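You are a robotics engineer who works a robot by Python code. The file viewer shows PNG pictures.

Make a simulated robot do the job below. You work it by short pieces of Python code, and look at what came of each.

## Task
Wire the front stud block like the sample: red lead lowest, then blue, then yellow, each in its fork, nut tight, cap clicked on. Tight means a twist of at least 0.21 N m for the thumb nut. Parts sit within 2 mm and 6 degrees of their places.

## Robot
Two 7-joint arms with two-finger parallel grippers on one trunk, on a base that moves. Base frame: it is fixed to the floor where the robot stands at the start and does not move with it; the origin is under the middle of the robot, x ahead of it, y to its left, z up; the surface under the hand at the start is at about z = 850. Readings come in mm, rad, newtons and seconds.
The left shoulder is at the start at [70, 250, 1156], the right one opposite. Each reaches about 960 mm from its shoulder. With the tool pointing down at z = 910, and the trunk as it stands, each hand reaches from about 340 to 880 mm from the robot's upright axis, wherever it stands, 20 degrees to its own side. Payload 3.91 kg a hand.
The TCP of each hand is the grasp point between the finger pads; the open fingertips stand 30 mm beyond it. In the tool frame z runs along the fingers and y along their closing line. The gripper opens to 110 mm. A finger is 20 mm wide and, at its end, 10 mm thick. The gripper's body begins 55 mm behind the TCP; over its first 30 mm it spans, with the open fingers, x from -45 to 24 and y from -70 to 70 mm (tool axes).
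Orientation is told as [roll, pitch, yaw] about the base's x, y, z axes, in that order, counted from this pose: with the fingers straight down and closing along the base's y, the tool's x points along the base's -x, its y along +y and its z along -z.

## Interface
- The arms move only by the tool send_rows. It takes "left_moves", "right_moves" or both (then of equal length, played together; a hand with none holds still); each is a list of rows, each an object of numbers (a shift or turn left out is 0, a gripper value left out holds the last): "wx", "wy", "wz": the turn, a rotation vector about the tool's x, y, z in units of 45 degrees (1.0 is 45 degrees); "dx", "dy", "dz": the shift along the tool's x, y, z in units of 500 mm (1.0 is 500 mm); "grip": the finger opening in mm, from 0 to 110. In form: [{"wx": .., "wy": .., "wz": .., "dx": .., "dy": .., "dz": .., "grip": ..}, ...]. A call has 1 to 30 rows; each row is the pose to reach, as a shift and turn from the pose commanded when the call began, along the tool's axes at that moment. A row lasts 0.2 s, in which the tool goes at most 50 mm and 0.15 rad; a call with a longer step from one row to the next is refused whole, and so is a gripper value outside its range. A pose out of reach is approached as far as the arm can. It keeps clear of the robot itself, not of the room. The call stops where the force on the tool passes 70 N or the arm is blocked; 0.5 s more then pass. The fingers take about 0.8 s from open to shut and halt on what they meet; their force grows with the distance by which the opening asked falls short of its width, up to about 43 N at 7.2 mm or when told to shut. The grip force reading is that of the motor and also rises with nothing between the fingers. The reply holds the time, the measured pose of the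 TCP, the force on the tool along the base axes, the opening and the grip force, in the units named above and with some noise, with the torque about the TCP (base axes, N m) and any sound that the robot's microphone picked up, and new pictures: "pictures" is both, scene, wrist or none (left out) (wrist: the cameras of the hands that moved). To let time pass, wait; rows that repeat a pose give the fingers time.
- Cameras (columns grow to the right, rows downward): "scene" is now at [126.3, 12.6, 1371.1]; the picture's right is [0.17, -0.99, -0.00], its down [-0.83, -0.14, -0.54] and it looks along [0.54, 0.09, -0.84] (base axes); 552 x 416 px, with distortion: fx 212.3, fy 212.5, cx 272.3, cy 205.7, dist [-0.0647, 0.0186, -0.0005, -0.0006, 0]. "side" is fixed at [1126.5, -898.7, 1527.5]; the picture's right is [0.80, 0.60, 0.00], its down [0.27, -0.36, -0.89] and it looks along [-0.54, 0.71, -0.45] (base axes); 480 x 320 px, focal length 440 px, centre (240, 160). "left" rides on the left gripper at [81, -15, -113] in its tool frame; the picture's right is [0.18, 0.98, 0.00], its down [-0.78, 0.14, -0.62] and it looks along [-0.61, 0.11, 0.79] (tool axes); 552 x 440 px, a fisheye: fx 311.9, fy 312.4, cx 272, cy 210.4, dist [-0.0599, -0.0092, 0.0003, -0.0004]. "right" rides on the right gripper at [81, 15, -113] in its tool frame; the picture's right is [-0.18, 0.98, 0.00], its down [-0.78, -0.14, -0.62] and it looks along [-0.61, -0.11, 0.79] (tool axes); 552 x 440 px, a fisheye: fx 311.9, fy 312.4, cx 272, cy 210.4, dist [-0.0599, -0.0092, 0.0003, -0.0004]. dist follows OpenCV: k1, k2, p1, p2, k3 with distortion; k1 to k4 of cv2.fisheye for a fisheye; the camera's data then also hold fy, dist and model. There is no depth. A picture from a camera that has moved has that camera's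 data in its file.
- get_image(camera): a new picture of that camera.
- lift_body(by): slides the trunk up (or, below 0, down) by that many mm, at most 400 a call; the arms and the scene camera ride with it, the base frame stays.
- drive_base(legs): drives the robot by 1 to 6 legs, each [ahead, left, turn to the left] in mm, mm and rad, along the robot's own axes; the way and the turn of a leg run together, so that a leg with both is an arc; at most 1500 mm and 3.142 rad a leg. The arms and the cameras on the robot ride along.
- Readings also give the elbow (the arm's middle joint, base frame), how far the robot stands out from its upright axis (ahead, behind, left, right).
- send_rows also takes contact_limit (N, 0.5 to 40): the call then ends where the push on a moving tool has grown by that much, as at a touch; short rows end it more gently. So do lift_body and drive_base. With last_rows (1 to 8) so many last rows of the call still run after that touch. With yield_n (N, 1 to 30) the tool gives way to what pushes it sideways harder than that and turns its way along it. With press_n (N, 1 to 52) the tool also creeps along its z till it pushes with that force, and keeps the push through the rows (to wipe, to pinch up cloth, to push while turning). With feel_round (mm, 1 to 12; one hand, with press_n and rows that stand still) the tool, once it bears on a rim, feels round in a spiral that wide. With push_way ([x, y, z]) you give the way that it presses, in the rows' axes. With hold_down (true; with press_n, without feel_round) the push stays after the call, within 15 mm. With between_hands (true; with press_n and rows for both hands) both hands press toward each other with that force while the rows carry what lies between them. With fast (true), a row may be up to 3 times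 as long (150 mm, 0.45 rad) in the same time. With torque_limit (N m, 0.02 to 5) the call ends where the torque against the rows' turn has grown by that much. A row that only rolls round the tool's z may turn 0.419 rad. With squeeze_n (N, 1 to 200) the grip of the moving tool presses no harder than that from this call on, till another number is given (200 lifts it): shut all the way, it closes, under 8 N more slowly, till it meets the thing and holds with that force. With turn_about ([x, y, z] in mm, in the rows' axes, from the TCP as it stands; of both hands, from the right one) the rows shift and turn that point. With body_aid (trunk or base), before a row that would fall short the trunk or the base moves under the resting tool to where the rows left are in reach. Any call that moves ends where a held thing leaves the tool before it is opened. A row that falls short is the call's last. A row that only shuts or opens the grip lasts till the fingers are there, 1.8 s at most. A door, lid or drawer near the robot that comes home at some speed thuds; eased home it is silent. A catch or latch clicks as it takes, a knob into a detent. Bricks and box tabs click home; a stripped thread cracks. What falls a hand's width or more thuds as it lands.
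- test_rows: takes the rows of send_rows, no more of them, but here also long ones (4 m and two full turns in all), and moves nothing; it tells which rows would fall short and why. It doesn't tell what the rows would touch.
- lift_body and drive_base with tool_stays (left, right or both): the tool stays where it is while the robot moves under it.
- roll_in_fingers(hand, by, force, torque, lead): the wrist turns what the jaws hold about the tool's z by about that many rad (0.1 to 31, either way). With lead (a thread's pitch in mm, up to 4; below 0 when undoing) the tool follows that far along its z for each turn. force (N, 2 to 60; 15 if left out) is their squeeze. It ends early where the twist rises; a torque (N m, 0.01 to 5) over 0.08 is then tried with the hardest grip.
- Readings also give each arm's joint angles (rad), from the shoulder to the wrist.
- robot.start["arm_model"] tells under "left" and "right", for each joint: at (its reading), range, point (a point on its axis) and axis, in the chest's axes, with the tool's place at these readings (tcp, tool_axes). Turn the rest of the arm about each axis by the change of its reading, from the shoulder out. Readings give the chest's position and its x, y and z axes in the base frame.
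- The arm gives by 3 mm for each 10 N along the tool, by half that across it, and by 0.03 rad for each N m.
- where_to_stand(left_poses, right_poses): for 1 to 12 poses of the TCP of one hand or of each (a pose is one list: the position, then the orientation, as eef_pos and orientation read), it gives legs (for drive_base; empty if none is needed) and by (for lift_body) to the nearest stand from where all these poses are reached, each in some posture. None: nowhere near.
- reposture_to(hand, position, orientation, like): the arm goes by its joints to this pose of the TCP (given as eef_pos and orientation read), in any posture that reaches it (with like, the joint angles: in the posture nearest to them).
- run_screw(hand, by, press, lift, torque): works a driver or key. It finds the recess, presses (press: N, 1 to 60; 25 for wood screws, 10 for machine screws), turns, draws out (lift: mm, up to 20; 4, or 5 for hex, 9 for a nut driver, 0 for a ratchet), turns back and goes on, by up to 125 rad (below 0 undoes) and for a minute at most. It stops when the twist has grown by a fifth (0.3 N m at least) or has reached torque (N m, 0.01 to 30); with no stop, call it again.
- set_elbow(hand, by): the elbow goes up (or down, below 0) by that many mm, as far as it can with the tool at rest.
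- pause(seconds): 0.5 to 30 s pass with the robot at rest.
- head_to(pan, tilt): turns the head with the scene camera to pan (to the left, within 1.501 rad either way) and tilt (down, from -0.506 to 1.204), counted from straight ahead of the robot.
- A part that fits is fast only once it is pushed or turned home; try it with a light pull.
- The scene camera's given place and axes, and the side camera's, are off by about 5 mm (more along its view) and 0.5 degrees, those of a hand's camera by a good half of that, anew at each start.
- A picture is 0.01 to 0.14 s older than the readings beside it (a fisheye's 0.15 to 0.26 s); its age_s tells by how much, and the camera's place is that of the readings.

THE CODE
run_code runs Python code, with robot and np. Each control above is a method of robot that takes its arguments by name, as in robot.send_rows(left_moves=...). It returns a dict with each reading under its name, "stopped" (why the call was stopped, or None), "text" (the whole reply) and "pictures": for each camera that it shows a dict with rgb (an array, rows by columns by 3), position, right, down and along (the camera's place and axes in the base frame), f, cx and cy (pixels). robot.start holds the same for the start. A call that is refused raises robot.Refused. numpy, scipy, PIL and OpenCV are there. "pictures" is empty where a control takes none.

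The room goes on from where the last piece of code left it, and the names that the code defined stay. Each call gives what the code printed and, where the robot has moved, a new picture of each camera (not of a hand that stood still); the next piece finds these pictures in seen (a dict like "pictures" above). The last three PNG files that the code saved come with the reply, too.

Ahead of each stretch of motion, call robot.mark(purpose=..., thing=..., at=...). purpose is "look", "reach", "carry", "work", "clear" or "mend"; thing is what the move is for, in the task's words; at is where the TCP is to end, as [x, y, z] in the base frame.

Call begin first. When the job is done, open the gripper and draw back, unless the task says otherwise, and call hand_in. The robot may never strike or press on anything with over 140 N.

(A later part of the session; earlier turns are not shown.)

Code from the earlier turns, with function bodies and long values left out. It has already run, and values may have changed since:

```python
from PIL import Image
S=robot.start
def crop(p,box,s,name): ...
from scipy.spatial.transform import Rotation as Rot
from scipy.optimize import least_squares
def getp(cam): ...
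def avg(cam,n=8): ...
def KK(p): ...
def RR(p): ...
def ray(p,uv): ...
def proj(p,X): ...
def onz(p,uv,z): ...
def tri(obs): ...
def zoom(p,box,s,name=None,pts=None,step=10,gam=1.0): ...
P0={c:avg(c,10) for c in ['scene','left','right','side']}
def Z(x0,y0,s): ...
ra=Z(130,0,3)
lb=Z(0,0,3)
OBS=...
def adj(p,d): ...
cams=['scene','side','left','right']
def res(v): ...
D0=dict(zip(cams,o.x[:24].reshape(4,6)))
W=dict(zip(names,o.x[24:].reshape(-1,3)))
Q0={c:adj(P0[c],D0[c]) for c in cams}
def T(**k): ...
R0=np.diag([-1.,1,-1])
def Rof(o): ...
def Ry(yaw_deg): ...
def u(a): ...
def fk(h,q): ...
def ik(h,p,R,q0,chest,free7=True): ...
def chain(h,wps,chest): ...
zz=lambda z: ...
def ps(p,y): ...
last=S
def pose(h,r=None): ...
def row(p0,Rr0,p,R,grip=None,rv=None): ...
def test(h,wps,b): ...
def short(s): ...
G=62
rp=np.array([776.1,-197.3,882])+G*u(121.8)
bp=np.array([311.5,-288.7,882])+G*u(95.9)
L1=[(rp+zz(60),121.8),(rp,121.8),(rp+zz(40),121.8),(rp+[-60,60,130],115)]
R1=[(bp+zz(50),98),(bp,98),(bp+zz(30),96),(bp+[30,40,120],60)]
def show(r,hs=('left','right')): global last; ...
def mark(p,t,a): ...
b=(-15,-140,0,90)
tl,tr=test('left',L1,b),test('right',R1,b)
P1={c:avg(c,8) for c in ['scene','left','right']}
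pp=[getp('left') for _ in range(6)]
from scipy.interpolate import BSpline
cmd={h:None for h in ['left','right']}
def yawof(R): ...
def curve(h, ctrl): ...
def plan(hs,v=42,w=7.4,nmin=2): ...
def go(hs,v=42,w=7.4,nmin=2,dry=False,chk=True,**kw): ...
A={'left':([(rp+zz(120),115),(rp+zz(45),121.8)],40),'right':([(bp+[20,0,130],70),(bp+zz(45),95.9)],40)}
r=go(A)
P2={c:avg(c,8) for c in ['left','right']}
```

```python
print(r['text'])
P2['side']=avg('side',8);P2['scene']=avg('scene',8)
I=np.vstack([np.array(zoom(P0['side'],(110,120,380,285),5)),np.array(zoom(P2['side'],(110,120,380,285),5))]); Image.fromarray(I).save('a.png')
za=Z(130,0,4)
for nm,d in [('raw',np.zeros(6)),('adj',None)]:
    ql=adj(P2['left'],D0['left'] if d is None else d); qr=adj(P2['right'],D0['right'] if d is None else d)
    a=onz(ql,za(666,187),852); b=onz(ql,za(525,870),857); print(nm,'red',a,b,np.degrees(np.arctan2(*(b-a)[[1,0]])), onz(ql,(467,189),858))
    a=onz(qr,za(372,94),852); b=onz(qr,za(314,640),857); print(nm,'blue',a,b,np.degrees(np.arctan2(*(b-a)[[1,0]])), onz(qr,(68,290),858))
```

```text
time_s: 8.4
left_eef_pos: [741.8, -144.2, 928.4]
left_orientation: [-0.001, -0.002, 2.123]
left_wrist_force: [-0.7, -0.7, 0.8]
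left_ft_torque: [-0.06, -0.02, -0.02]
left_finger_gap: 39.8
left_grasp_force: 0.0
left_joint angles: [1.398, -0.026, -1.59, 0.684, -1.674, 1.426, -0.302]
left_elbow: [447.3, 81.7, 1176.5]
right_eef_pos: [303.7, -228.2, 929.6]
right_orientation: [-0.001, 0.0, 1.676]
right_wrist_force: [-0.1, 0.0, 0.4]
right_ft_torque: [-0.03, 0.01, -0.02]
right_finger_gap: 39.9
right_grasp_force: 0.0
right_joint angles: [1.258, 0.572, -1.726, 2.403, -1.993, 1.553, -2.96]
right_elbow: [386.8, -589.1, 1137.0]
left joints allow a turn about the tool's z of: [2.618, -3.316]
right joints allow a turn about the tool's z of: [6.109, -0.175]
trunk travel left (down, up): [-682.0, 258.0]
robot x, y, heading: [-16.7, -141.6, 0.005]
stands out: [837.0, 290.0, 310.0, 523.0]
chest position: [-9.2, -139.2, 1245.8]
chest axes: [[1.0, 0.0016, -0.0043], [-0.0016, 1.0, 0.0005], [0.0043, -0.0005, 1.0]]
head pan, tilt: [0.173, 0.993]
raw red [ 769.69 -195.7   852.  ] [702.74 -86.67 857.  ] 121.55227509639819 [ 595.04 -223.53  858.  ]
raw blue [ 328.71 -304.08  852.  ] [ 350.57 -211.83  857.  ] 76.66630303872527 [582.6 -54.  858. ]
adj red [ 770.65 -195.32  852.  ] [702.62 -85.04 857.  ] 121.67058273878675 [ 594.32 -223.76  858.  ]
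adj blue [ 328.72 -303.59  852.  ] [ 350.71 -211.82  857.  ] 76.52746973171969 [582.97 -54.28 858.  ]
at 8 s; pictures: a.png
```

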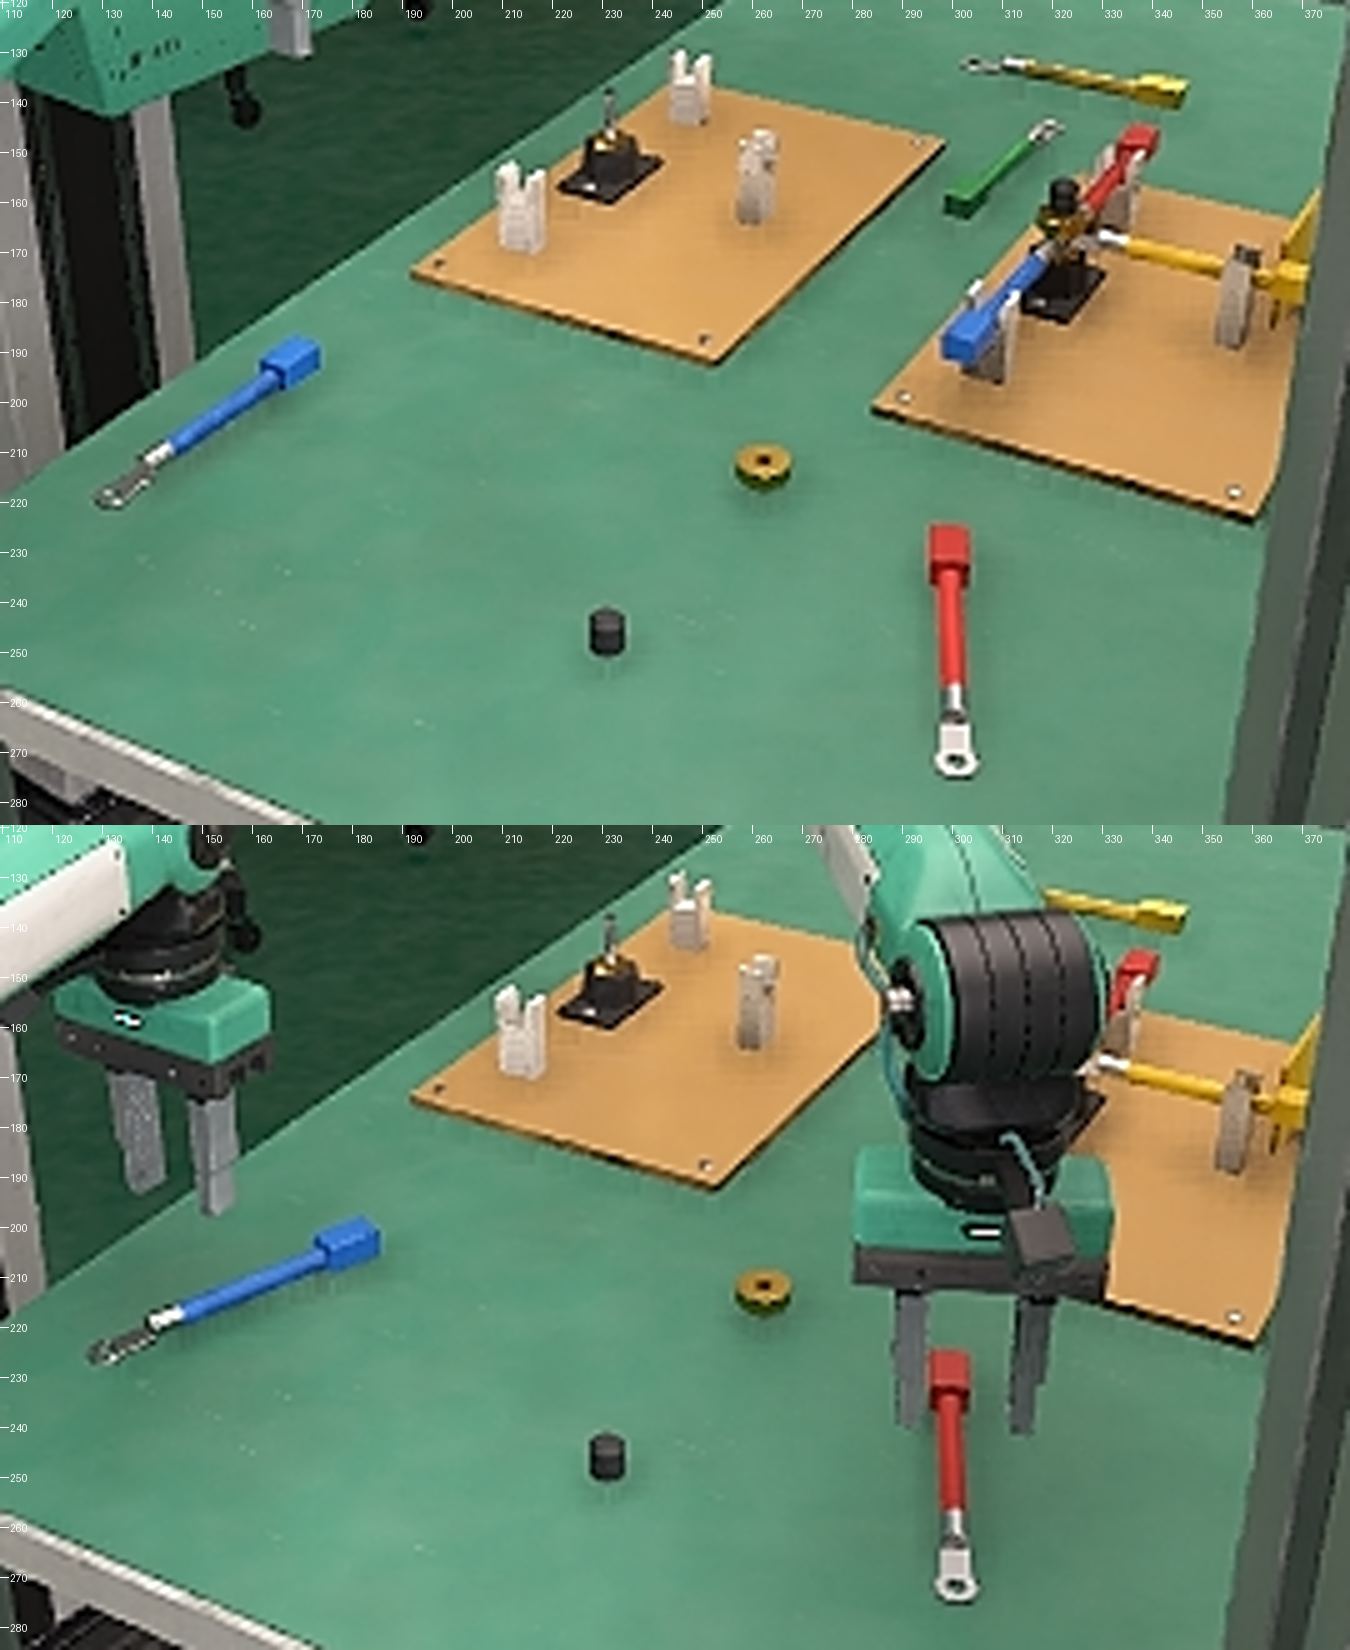

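```python
r2=r
E=[(S['left_eef_pos'],S['left_orientation'],S['right_eef_pos'],S['right_orientation'],P0),([536.7,71.8,1210.6],[-0.002,0.004,0.002],[380.9,-293.3,1227.4],[-0.001,0.003,0.002],P1),(r['left_eef_pos'],r['left_orientation'],r['right_eef_pos'],r['right_orientation'],P2)]
for e in E:
    for h,i in [('left',0),('right',2)]:
        R=Rof(e[i+1]); p=e[4][h]; print(h,R.T@(p['position']-e[i]),(R.T@p['along'])*100,(R.T@p['right'])*100)
print(robot.get_image(camera='left').keys())
print(seen['left']['position'],P2['left']['position'])
zoom(P1['left'],(70,0,530,200),3.5,'a.png',step=20,pts=proj(adj(P1['left'],D0['left']),list(W.values())))
zoom(P1['right'],(240,0,552,250),5,'b.png',step=20,pts=proj(adj(P1['right'],D0['right']),list(W.values())))
zoom(P1['scene'],(95,130,355,280),6,'c.png',step=20,pts=proj(adj(P1['scene'],D0['scene']),list(W.values())))
```

```text
left [  82.43  -14.13 -112.91] [-60.66  11.07  78.73] [17.83 98.4  -0.09]
right [  80.31   15.49 -112.34] [-60.48 -10.77  78.91] [-17.74  98.41  -0.17]
left [  81.88  -15.66 -113.14] [-60.59  11.    78.79] [17.58 98.44 -0.22]
right [  79.42   14.34 -114.98] [-60.57 -10.85  78.82] [-17.7   98.42  -0.03]
left [  79.77  -14.61 -112.35] [-60.58  10.74  78.83] [17.65 98.43  0.16]
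right [  80.94   14.26 -114.71] [-60.63 -11.31  78.72] [-18.07  98.36   0.22]
dict_keys(['stopped', 'text', 'taken', 'pictures'])
[ 796.1 -204.7 1040.6] [ 796.1 -204.7 1040.6]
at 8 s; pictures: a.png, b.png, c.png
```

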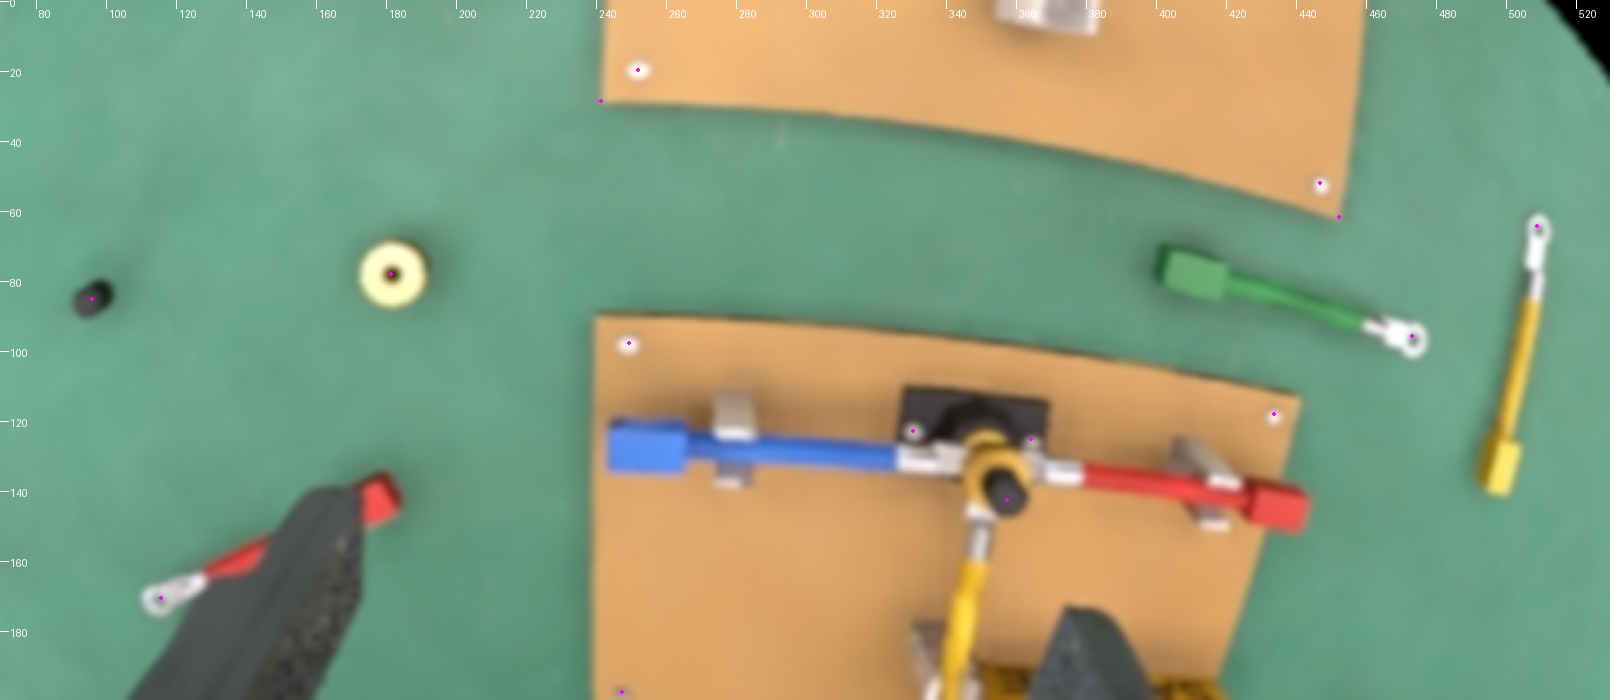

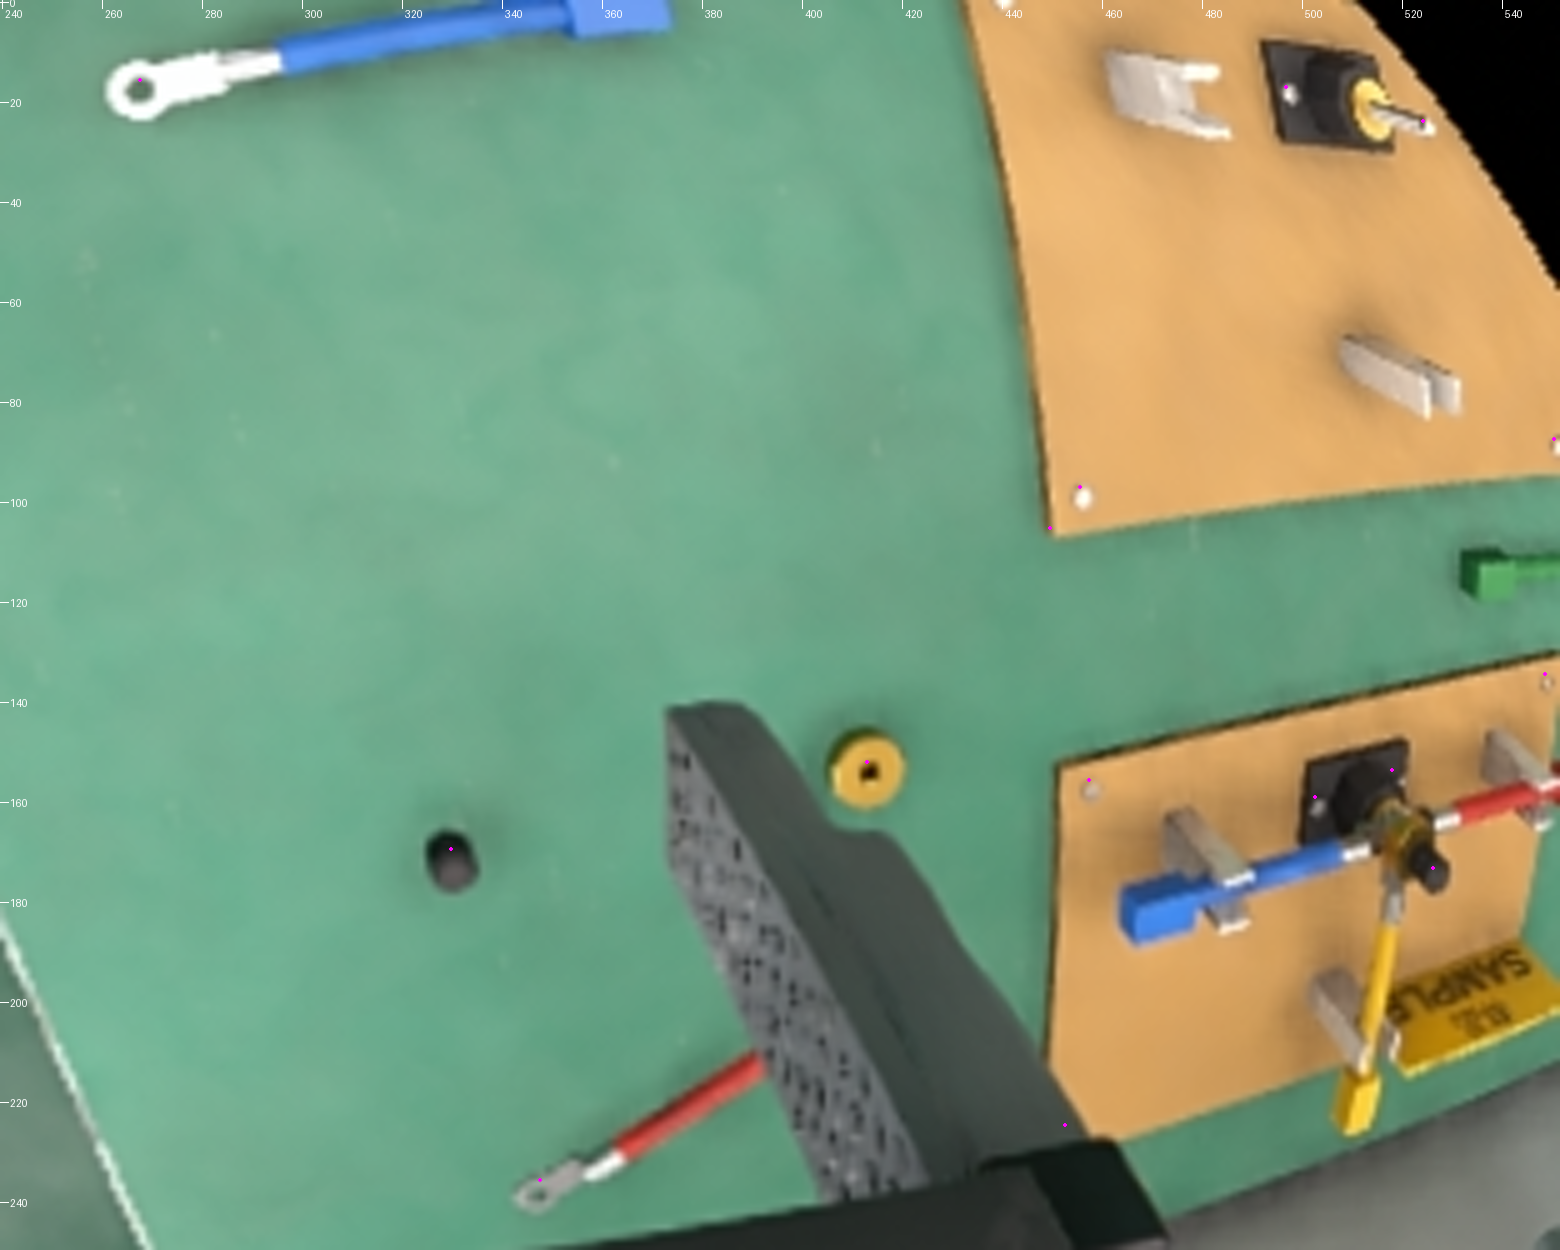

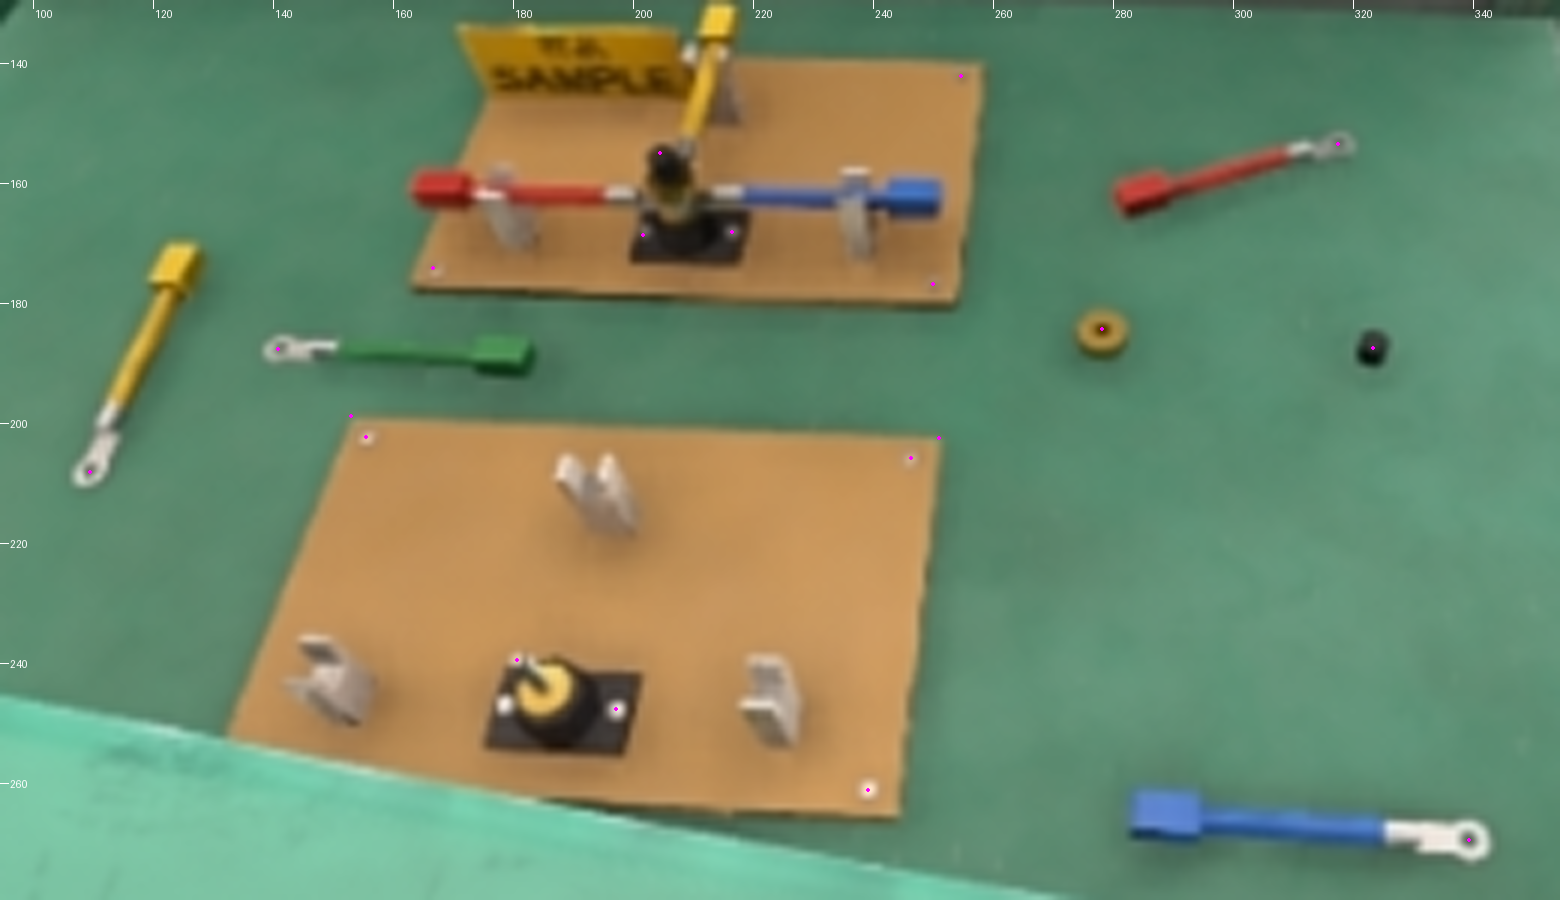

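```python
V={}  # view name -> (camera, picture)
for i,P in enumerate([P0,P1,P2]):
    for c in P:
        if c!='side' or i==0: V[c+str(i)]=(c,P[c])
del V['scene2']
OB={n:{c+'0':uv for c,uv in o.items()} for n,o in OBS.items() if n not in('ssL','scap')}
l1=Z(70,0,3.5); r1=Z(240,0,5); s1=Z(95,130,6)
def add(v,d):
    for n,uv in d.items(): OB.setdefault(n,{})[v]=np.array(uv,float)
add('left1',{'cap':l1(93,299),'nut':l1(392,275),'fFR':l1(638,70),'fFL':l1(1321,186),'sNR':l1(628,345),'sNL':l1(1274,416),'gring':l1(1413,340),'yring':l1(1539,230),'rring':l1(160,600),'cFR':l1(602,101)})
add('right1',{'cap':r1(452,861),'nut':r1(870,771),'fFR':r1(1083,497),'sNR':r1(1091,790),'sNL':r1(1547,683),'rring':r1(538,1194),'bring':r1(139,91),'bsR':r1(1289,95),'cFR':r1(1053,537),'studtop':r1(1427,127)})
add('scene1',{'cap':s1(1373,348),'nut':s1(1102,329),'fFR':s1(911,459),'fFL':s1(366,438),'fNR':s1(868,789),'bsR':s1(617,709),'yring':s1(91,471),'gring':s1(281,349),'rring':s1(1337,145),'bring':s1(1470,840),'studtop':s1(519,660)})
add('left2',{'rring':za(666,187),'cap':(466.5,189.5)})
def mount(h):
    s=-1 if h=='left' else 1
    p=dict(P0[h]); a=np.array([-.606,-s*.1095,.788]); a/=np.linalg.norm(a); rt=np.array([-s*.1778,.984,0]); rt-=a*(a@rt); rt/=np.linalg.norm(rt)
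    p.update(position=np.array([81,s*14.7,-113.2]),along=a,right=rt,down=np.cross(a,rt)); return p
FF=[('right',1,-20,za(393,652)),('right',-1,-20,za(429,768)),('right',1,20,za(710,601)),('right',1,-55,ra(118,523)),('right',-1,-55,ra(150,603)),('right',1,55,r1(666,708)),('right',-1,55,r1(669,868)),
('left',1,20,za(742,645)),('left',-1,20,za(708,765)),('left',1,-20,za(437,597)),('left',1,55,lb(1124,520)),('left',-1,55,lb(1092,598)),('left',-1,-55,lb(520,512))]
def BA(pr=True,extra=None):
    global D,W,QV,EV
    vs=list(V); ns=[n for n in OB if len(OB[n])>1]
    X0=np.array([tri([(V[v][1],uv) for v,uv in OB[n].items()])[0] for n in ns])
    idx={v:[i for i,n in enumerate(ns) if v in OB[n]] for v in vs}; uvs={v:np.array([OB[ns[i]][v] for i in idx[v]]) for v in vs}
    def un(x): return dict(zip(cams,x[:24].reshape(4,6))),x[24],dict(zip(vs,x[25:25+6*len(vs)].reshape(-1,6))),x[25+6*len(vs):].reshape(-1,3)
    def f(x):
        D,w,E,X=un(x); r=[]
        for v in vs:
            c,p=V[v]; hand=c in('left','right')
            if idx[v]: r.append(((proj(adj(p,D[c]+E[v]),X[idx[v]])-uvs[v])/.35).ravel())
            r.append(E[v]/(np.array([.7]*3+[.0017]*3)*(1 if hand else .5 if c=='scene' else .01)))
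        for c in cams:
            k=.55 if c in('left','right') else 1
            r.append(D[c]/(np.array([3,3,5,.006,.006,.006])*k))
        M={h:adj(mount(h),D[h]) for h in('left','right')}
        for h,sx,y,uv in FF: r.append((proj(M[h],[sx*w,y,30])-uv)/1.0)
        r.append([(w-10)/1.])
        if extra: r.append(extra(dict(zip(ns,X))))
        return np.concatenate(r)
    o=least_squares(f,np.r_[np.zeros(24),10,np.zeros(6*len(vs)),X0.ravel()],x_scale='jac',loss='soft_l1',f_scale=2)
    D,w,EV,X=un(o.x); W=dict(zip(ns,X)); QV={v:adj(V[v][1],D[V[v][0]]+EV[v]) for v in vs}
    if pr:
        print('w',w)
        for c in cams: print(c,D[c][:3],np.degrees(D[c][3:]))
        for v in vs: print(v,EV[v][:3],np.degrees(EV[v][3:]))
        for n in ns: print(n,W[n],np.array([np.linalg.norm(proj(QV[v],W[n])-uv) for v,uv in OB[n].items()]))
        print(np.array([proj(adj(mount(h),D[h]),[sx*w,y,30])-uv for h,sx,y,uv in FF]).T)
BA()
```

```text
w 9.416245228236658
scene [-0.98  1.07 -6.06] [-0.52  0.02  0.05]
side [-0.3   3.59  7.25] [-0.09  0.14 -0.15]
left [-1.09 -1.51 -2.11] [ 0.07  0.03 -0.15]
right [ 1.22 -2.59  2.11] [ 0.15 -0.13 -0.09]
scene0 [ 0.03  0.01 -0.  ] [-0.01  0.01  0.  ]
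left0 [ 0.14  0.23 -0.53] [-0.02 -0.02  0.06]
right0 [-0.1   0.62 -0.23] [-0.08 -0.01 -0.  ]
side0 [-0.  0.  0.] [-0.  0. -0.]
scene1 [-0.04  0.   -0.02] [ 0.   -0.01  0.  ]
left1 [ 0.13 -0.45  0.32] [ 0.03  0.01 -0.06]
right1 [ 0.14 -0.78  0.35] [ 0.12 -0.03 -0.  ]
left2 [-0.14 -0.26 -0.62] [ 0.02  0.05 -0.04]
right2 [-0. -0.  0.] [ 0. -0.  0.]
fFR [471.94  28.44 856.89] [0.16 0.22 0.22 0.24 0.15 0.16 0.11]
fFL [430.69 345.07 856.7 ] [0.13 0.15 0.03 0.05 0.21 0.22]
fNR [282.01   3.78 857.59] [0.05 0.03 0.09]
sNR [598.46  45.14 856.97] [0.16 0.2  0.08 0.17 0.27]
sNL [556.43 361.11 857.22] [0.1  0.23 0.25 0.15 0.04]
sFR [787.64  69.51 856.68] [0.11 0.19 0.16]
nut [576.56 -64.02 862.95] [0.05 0.12 0.07 0.07 0.09 0.27 0.14]
cap [ 596.07 -225.59  856.79] [0.14 0.06 0.16 0.18 0.13 0.24 0.15 0.29]
yring [383.22 505.26 850.06] [0.19 0.24 0.29 0.29 0.12]
gring [486.09 436.4  850.25] [0.15 0.16 0.12 0.2 ]
rring [ 772.67 -197.14  850.31] [0.34 0.   0.27 0.18 0.46 0.4  0.15]
bring [ 309.75 -288.26  849.22] [0.27 0.39 0.18 0.27 0.19]
studtop [293.52 166.26 921.88] [0.07 0.27 0.16 0.3  0.12]
bsR [297.34 137.7  863.33] [0.12 0.09 0.11 0.13 0.07]
ssR [613.1  178.73 863.49] [0.22 0.11 0.23 0.22]
cFR [488.53  15.8  855.95] [0.4  0.3  0.2  0.12 0.23 0.1 ]
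cFL [443.24 362.26 854.95] [0.07 0.2  0.07 0.12]
[[ 1.09  0.68 -0.92 -0.59 -0.09  0.11 -0.07 -0.46 -0.37  0.61 -0.39 -0.6   0.82]
 [-0.4   0.18  0.01 -0.08  0.59  0.23 -0.79  0.33 -0.82 -0.01 -0.13  0.61  0.3 ]]
at 8 s; pictures: none, as the robot has not moved
```

```python
def tool_from_cam(h,p):
    m=mount(h); R=RR(p)@RR(m).T; return p['position']-R@m['position'],R
def camw(h,pic,tp):
    m=adj(mount(h),D[h]); p,R=tp; q=dict(pic); q['position']=p+R@m['position']
    for k in('right','down','along'): q[k]=R@m[k]
    return q
def best(h,pic,r=None):
    a=pose(h,r); b=tool_from_cam(h,pic)
    return (a[0]+b[0])/2, Rot.from_matrix([a[1],b[1]]).mean().as_matrix()
for h in('left','right'):
    b=best(h,P2[h]); print(h,cmd[h][0],b[0],yawof(b[1])); cmd[h]=(b[0],Rot.from_matrix([b[1],cmd[h][1]]).mean().as_matrix())
ql=camw('left',P2['left'],cmd['left']); qr=camw('right',P2['right'],cmd['right'])
a=onz(ql,za(666,187),852); b=onz(ql,za(525,870),857); ry=np.degrees(np.arctan2(*(b-a)[[1,0]])); rp=a+G*u(ry); rp[2]=882
a=onz(qr,za(372,94),852); b=onz(qr,za(314,640),857); by=np.degrees(np.arctan2(*(b-a)[[1,0]])); bp=a+G*u(by); bp[2]=882
print(rp,ry,bp,by)
mark('reach','red lead and blue lead',bp)
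r=go({'left':([(rp+zz(35),ry),(rp+zz(10),ry)],None),'right':([(bp+zz(40),by),(bp+zz(28),by),(bp+zz(10),by)],None)},v=20,w=6)
P3={c:avg(c,6) for c in ['left','right']}
```

```text
left [ 743.43 -144.61  927.  ] [ 741.57 -143.63  927.95] 121.60072775067886
right [ 305.13 -227.03  927.  ] [ 304.16 -228.09  930.41] 95.94427450992497
[ 739.9  -144.77  882.  ] 121.81922540567552 [ 340.93 -245.17  882.  ] 76.76113884946041
t 10.0 stopped: None
left [ 740.4 -146.3  895. ] [ -0.06  -0.23 121.64] F [0.3, 0.1, 0.2] T [0.01, 0.01, 0.02] gap 39.8 0.1 q [ 1.35 -0.05 -1.6   0.62 -1.69  1.38 -0.33]
right [ 339.5 -245.6  889.2] [ 0.29 -0.29 76.55] F [-0.2, -1.0, 0.2] T [-0.01, -0.01, 0.03] gap 39.9 0.1 q [ 1.19  0.65 -1.72  2.29 -2.05  1.49 -2.79]
left joints allow a turn about the tool's z of : [2.618, -3.316]
right joints allow a turn about the tool's z of : [6.109, -0.524]
at 10 s; pictures: scene, right, left, side
```

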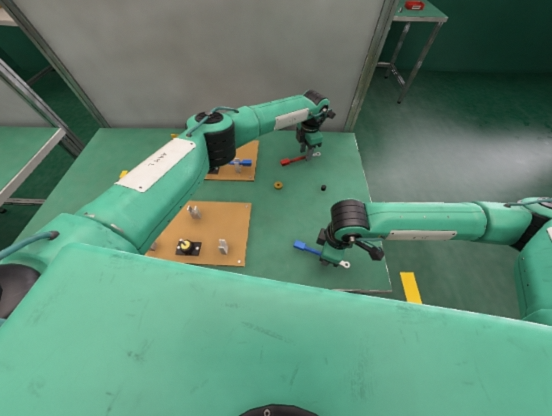

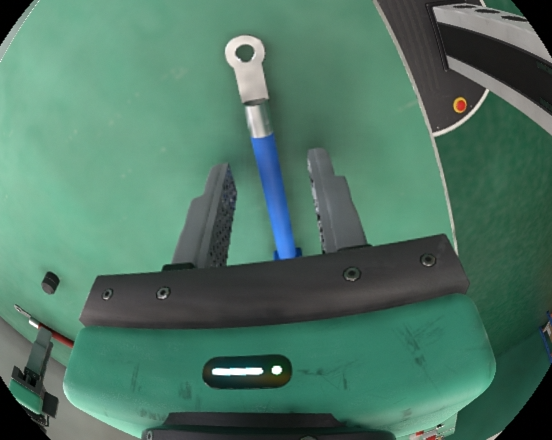

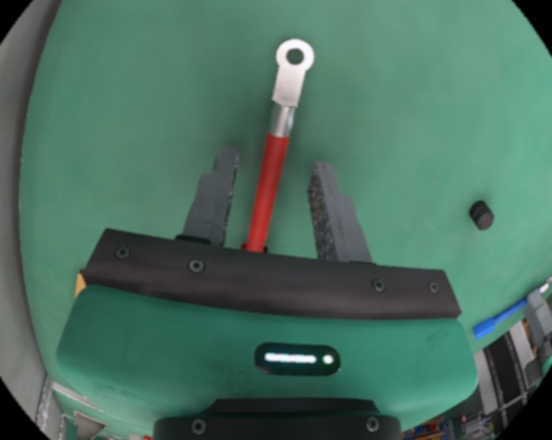

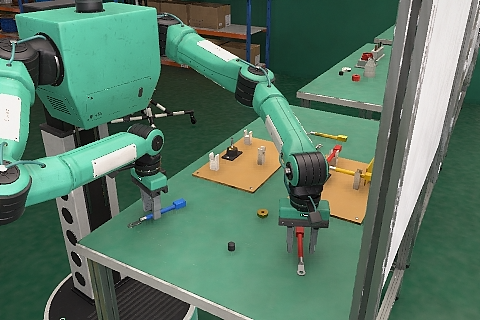

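```python
from scipy.ndimage import map_coordinates, gaussian_filter1d
def camt(h,pic): return camw(h,pic,(np.zeros(3),np.eye(3)))
def chan(p,wts=(1/3,1/3,1/3),lin=False):
    im=p.get('rgbf',p['rgb']).astype(float)
    if lin: im=255*(im/255)**2.2
    return im@np.array(wts)
def edges(q,c,rad,angs,sign,wts=(1,0,0),win=2.0,lin=False):
    im=chan(q,wts,lin); out=[]; rs=np.linspace(rad-win,rad+win,81)
    for a in angs:
        X=c+rs[:,None]*u(a); uv=proj(q,X); v=map_coordinates(im,[uv[:,1],uv[:,0]],order=1,mode='nearest')
        g=sign*gaussian_filter1d(v,5,order=1,mode='nearest'); i=np.argmax(g); w=np.clip(g-.6*g[i],0,None)*(abs(np.arange(81)-i)<20)
        out.append((X*w[:,None]).sum(0)/w.sum() if w.sum()>0 else X[40])
    return np.array(out)
def circ(q,c,rad,angs,sign,**k):
    c=np.array(c,float)
    for it in range(3):
        E=edges(q,c,rad,angs,sign,**k)
        o=least_squares(lambda x:np.linalg.norm(E[:,:2]-x[:2],axis=1)-x[2],[c[0],c[1],rad],loss='soft_l1',f_scale=.1); c[:2]=o.x[:2]; rad=o.x[2]
    return c,round(rad,3),np.std(o.fun).round(3)
for h,P,uv in [('left',P2,za(666,187)),('left',P3,(295,56)),('right',P2,za(372,94)),('right',P3,(245,53))]:
    q=camt(h,P[h]); tz=tool_from_cam(h,P[h])[0][2]; z=tz-852; c=onz(q,uv,z)
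    for lin in (False,True):
        o=circ(q,c,10,np.arange(-120,121,5),-1,lin=lin); i=circ(q,c,4.7,np.arange(-120,121,5),1,lin=lin)
        print(h,round(tz,1),lin,o,i,'mean r',(o[1]+i[1])/2, 'TCPz if R=10:',852+q['position'][2]+(z-q['position'][2])*10/o[1])
zoom(P3['right'],(205,25,305,165),8,'a.png')
```

```text
left 927.5 False (array([62.01,  1.98, 75.5 ]), np.float64(9.431), np.float64(0.075)) (array([61.96,  1.94, 75.5 ]), np.float64(4.348), np.float64(0.046)) mean r 6.8895 TCPz if R=10: 938.9245711726126
left 927.5 True (array([62.03,  1.99, 75.5 ]), np.float64(9.162), np.float64(0.069)) (array([61.96,  1.94, 75.5 ]), np.float64(4.646), np.float64(0.052)) mean r 6.904 TCPz if R=10: 944.821759668444
left 894.0 False (array([60.58, -0.83, 42.05]), np.float64(9.418), np.float64(0.041)) (array([60.61, -0.9 , 42.05]), np.float64(4.362), np.float64(0.058)) mean r 6.89 TCPz if R=10: 903.686146402233
left 894.0 True (array([60.59, -0.82, 42.05]), np.float64(9.22), np.float64(0.039)) (array([60.58, -0.9 , 42.05]), np.float64(4.613), np.float64(0.056)) mean r 6.916500000000001 TCPz if R=10: 907.2427750088842
right 931.2 False (array([ 79.02, -14.59,  79.22]), np.float64(9.554), np.float64(0.234)) (array([ 79.18, -14.54,  79.22]), np.float64(4.7), np.float64(0.077)) mean r 7.127000000000001 TCPz if R=10: 940.0485355196604
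right 931.2 True (array([ 79.04, -14.56,  79.22]), np.float64(9.435), np.float64(0.233)) (array([ 79.19, -14.56,  79.22]), np.float64(4.823), np.float64(0.075)) mean r 7.1290000000000004 TCPz if R=10: 942.5457770329289
right 890.7 False (array([62.34, -1.05, 38.73]), np.float64(9.344), np.float64(0.168)) (array([62.58, -0.92, 38.73]), np.float64(4.407), np.float64(0.14)) mean r 6.8755 TCPz if R=10: 901.1706934791796
right 890.7 True (array([62.35, -1.05, 38.73]), np.float64(9.228), np.float64(0.166)) (array([62.57, -0.93, 38.73]), np.float64(4.554), np.float64(0.146)) mean r 6.891 TCPz if R=10: 903.1708730705993
at 10 s; pictures: a.png
```

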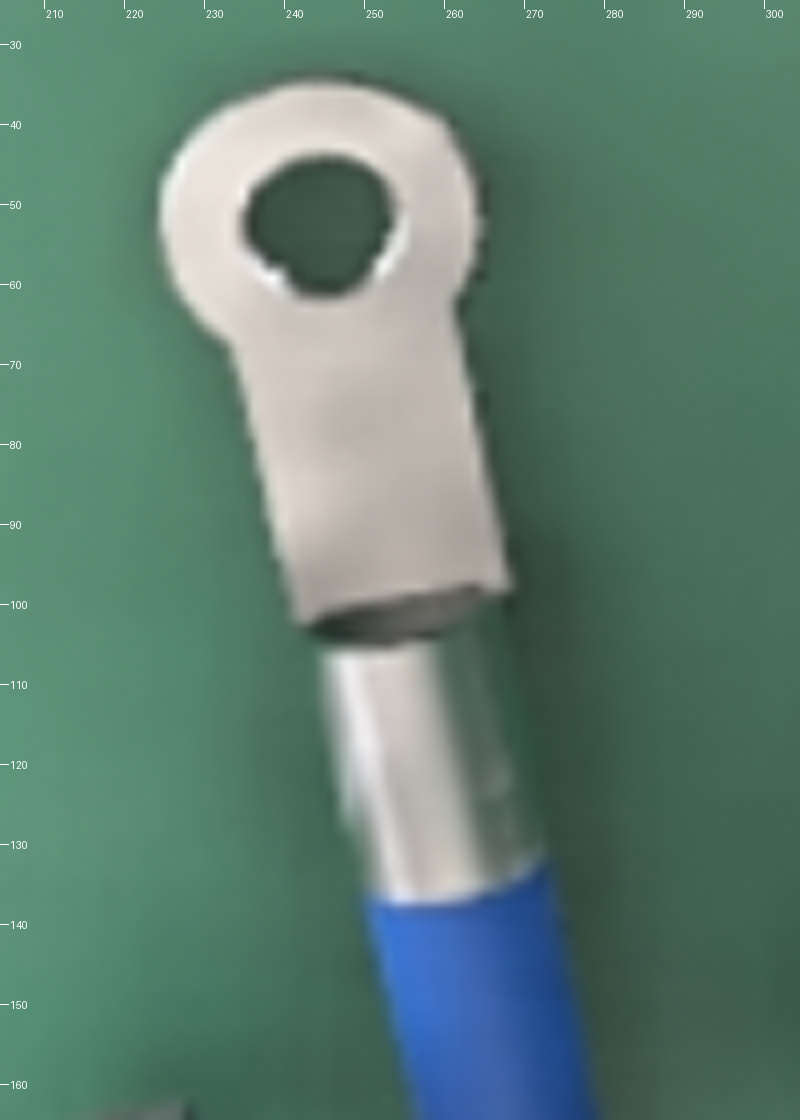

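```python
def rel(hs,n=3,grip=None,hold=0,**kw):
    out={}
    for h,d in hs.items():
        p0,R=cmd[h] or pose(h); d=np.array(d,float)
        out[h+'_moves']=[row(p0,R,p0+d*min(1,(i+1)/n),R,grip) for i in range(n+hold)]
    r=robot.send_rows(**out,**kw)
    for h,d in hs.items():
        p0,R=cmd[h] or pose(h); cmd[h]=None if r['stopped'] else (p0+np.array(d,float),R)
    show(r,list(hs)); return r
def show(r,hs=('left','right')):
    global last; last=r
    print('t',r['time_s'],'stopped:',r['stopped'])
    for h in hs:
        print(' ',h,np.array(r[h+'_eef_pos']),np.degrees(r[h+'_orientation']),'F',r[h+'_wrist_force'],'T',r[h+'_ft_torque'],'gap',r[h+'_finger_gap'],r[h+'_grasp_force'],'q',np.array(r[h+'_joint angles']))
    for k in r:
        if k not in S and 'joints allow' not in k: print('  ',k,':',r[k])
r=rel({'left':[0,0,-12],'right':[0,0,-8]},n=3,contact_limit=4)
if not r['stopped']:
    r=rel({'left':[0,0,0],'right':[0,0,0]},n=1,grip=0,squeeze_n=35)
P4={c:avg(c,6) for c in ['left','right']}
for h in P4: print(tool_from_cam(h,P4[h])[0])
```

```text
t 11.0 stopped: None
  left [ 741.5 -146.7  882.2] [ -0.06  -0.23 121.52] F [-0.4, -0.8, -0.2] T [0.01, 0.04, -0.03] gap 39.8 0.1 q [ 1.34 -0.07 -1.61  0.58 -1.69  1.36 -0.35]
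  right [ 340.9 -244.4  883.2] [ 0.29 -0.17 76.72] F [-0.2, -0.5, 0.3] T [0.0, -0.02, 0.01] gap 39.9 0.1 q [ 1.18  0.64 -1.73  2.28 -2.07  1.48 -2.8 ]
t 12.5 stopped: None
  left [ 741.1 -146.9  882.3] [ -0.23   0.11 122.1 ] F [2.0, 0.7, 1.4] T [-0.02, -0.03, 0.03] gap 10.5 32.3 q [ 1.34 -0.07 -1.61  0.59 -1.69  1.36 -0.34]
  right [ 341.  -243.9  883. ] [ 0.06 -0.17 76.55] F [-0.2, 0.5, 0.6] T [-0.02, 0.03, -0.02] gap 10.5 31.5 q [ 1.18  0.64 -1.73  2.28 -2.07  1.49 -2.8 ]
   left_mean force : [0.15, 0.17, 0.41]
   right_mean force : [-0.02, 0.08, -0.05]
[ 740.56 -146.92  881.48]
[ 343.28 -243.67  883.63]
at 13 s; pictures: scene, right, left, side
```

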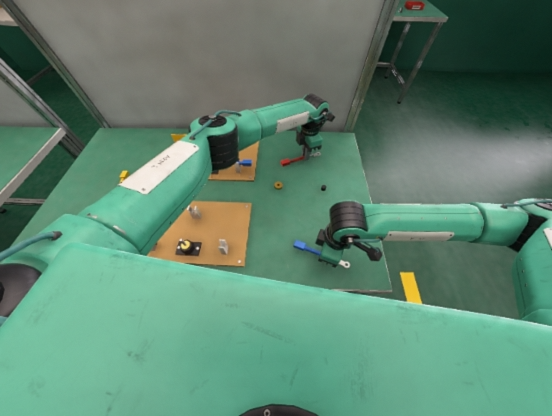

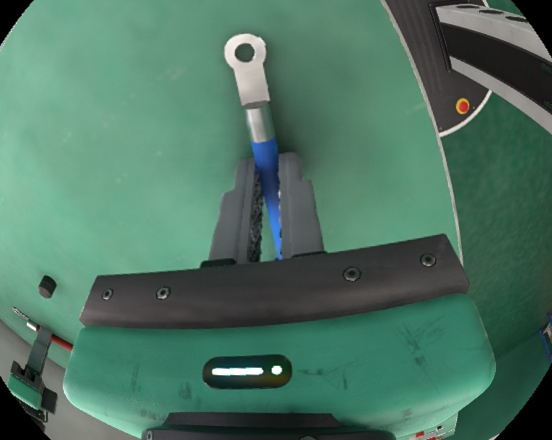

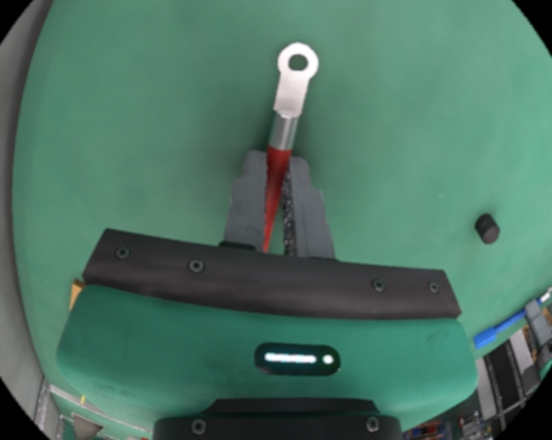

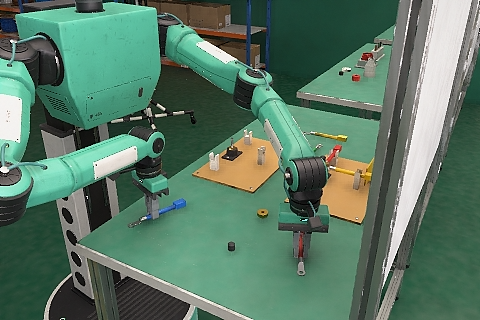

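```python
stud=W['studtop'].copy(); stud[2]=0
for h in P4:
    b=best(h,P4[h]); cmd[h]=((b[0]+cmd[h][0])/2 if h=='right' else b[0],Rot.from_matrix([b[1],cmd[h][1]]).mean().as_matrix())
rq=stud+61*u(97.5)
mark('carry','red lead',rq+zz(921))
pl=cmd['left'][0]; pr=cmd['right'][0]
r=go({'left':([(pl+zz(70),121.8),(pl+[-60,40,140],118),(rq+[70,-120,1000],97.5)],None),'right':([(pr+zz(70),76.7),([430,-245,990],0)],None)},v=38)
if r and not r['stopped']:
    r=robot.drive_base(legs=[[-70,120,0]]); show(r); cmd={'left':None,'right':None}
P5={c:avg(c,8) for c in ['left','right','scene']}
```

```text
t 16.7 stopped: None
  left [356.3 105.2 999.5] [-0.11  0.11 97.4 ] F [0.5, 0.9, -0.3] T [-0.03, 0.01, 0.0] gap 10.5 31.9 q [ 1.43  1.1  -1.62  2.44 -1.75  1.51 -0.1 ]
  right [ 429.1 -245.1  987.6] [-0.17 -0.29  0.29] F [0.1, 0.3, -0.4] T [0.0, 0.01, 0.0] gap 10.5 32.0 q [ 1.26  0.64 -1.43  2.15 -1.81  1.67 -1.66]
t 18.6 stopped: None
  left [285.6 220.2 998.9] [ 0.    0.   97.17] F [-0.7, -0.4, -0.7] T [0.01, -0.01, 0.02] gap 10.5 31.9 q [ 1.43  1.1  -1.62  2.44 -1.75  1.51 -0.1 ]
  right [ 356.  -130.9  987.8] [-0.17 -0.06  0.11] F [0.9, -0.3, -0.2] T [0.0, 0.03, 0.03] gap 10.5 31.4 q [ 1.26  0.64 -1.43  2.15 -1.81  1.67 -1.66]
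at 19 s; pictures: scene, right, left, side
```

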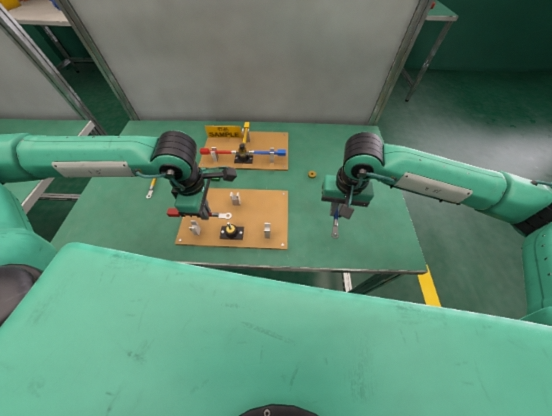

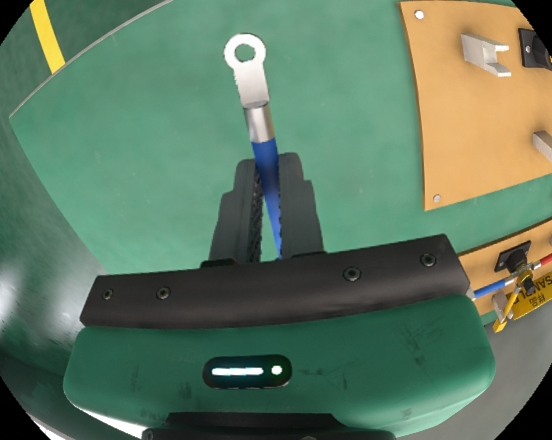

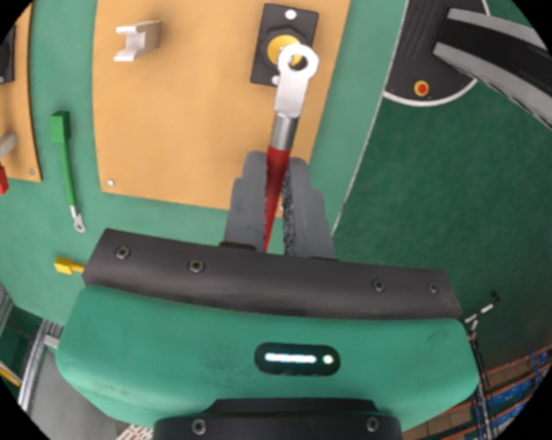

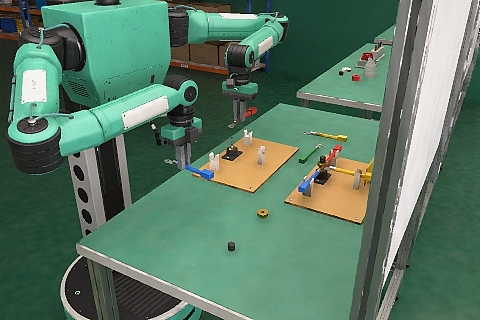

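```python
pts=np.array(list(W.values()))
zoom(P5['left'],(235,0,335,120),9,'a.png',pts=proj(adj(P5['left'],D['left']),pts))
zoom(P5['right'],(390,0,552,215),5,'b.png',pts=proj(adj(P5['right'],D['right']),pts))
zoom(P5['scene'],(160,180,300,260),10,'c.png',pts=proj(adj(P5['scene'],D['scene']),pts))
```

```text
at 19 s; pictures: a.png, b.png, c.png
```

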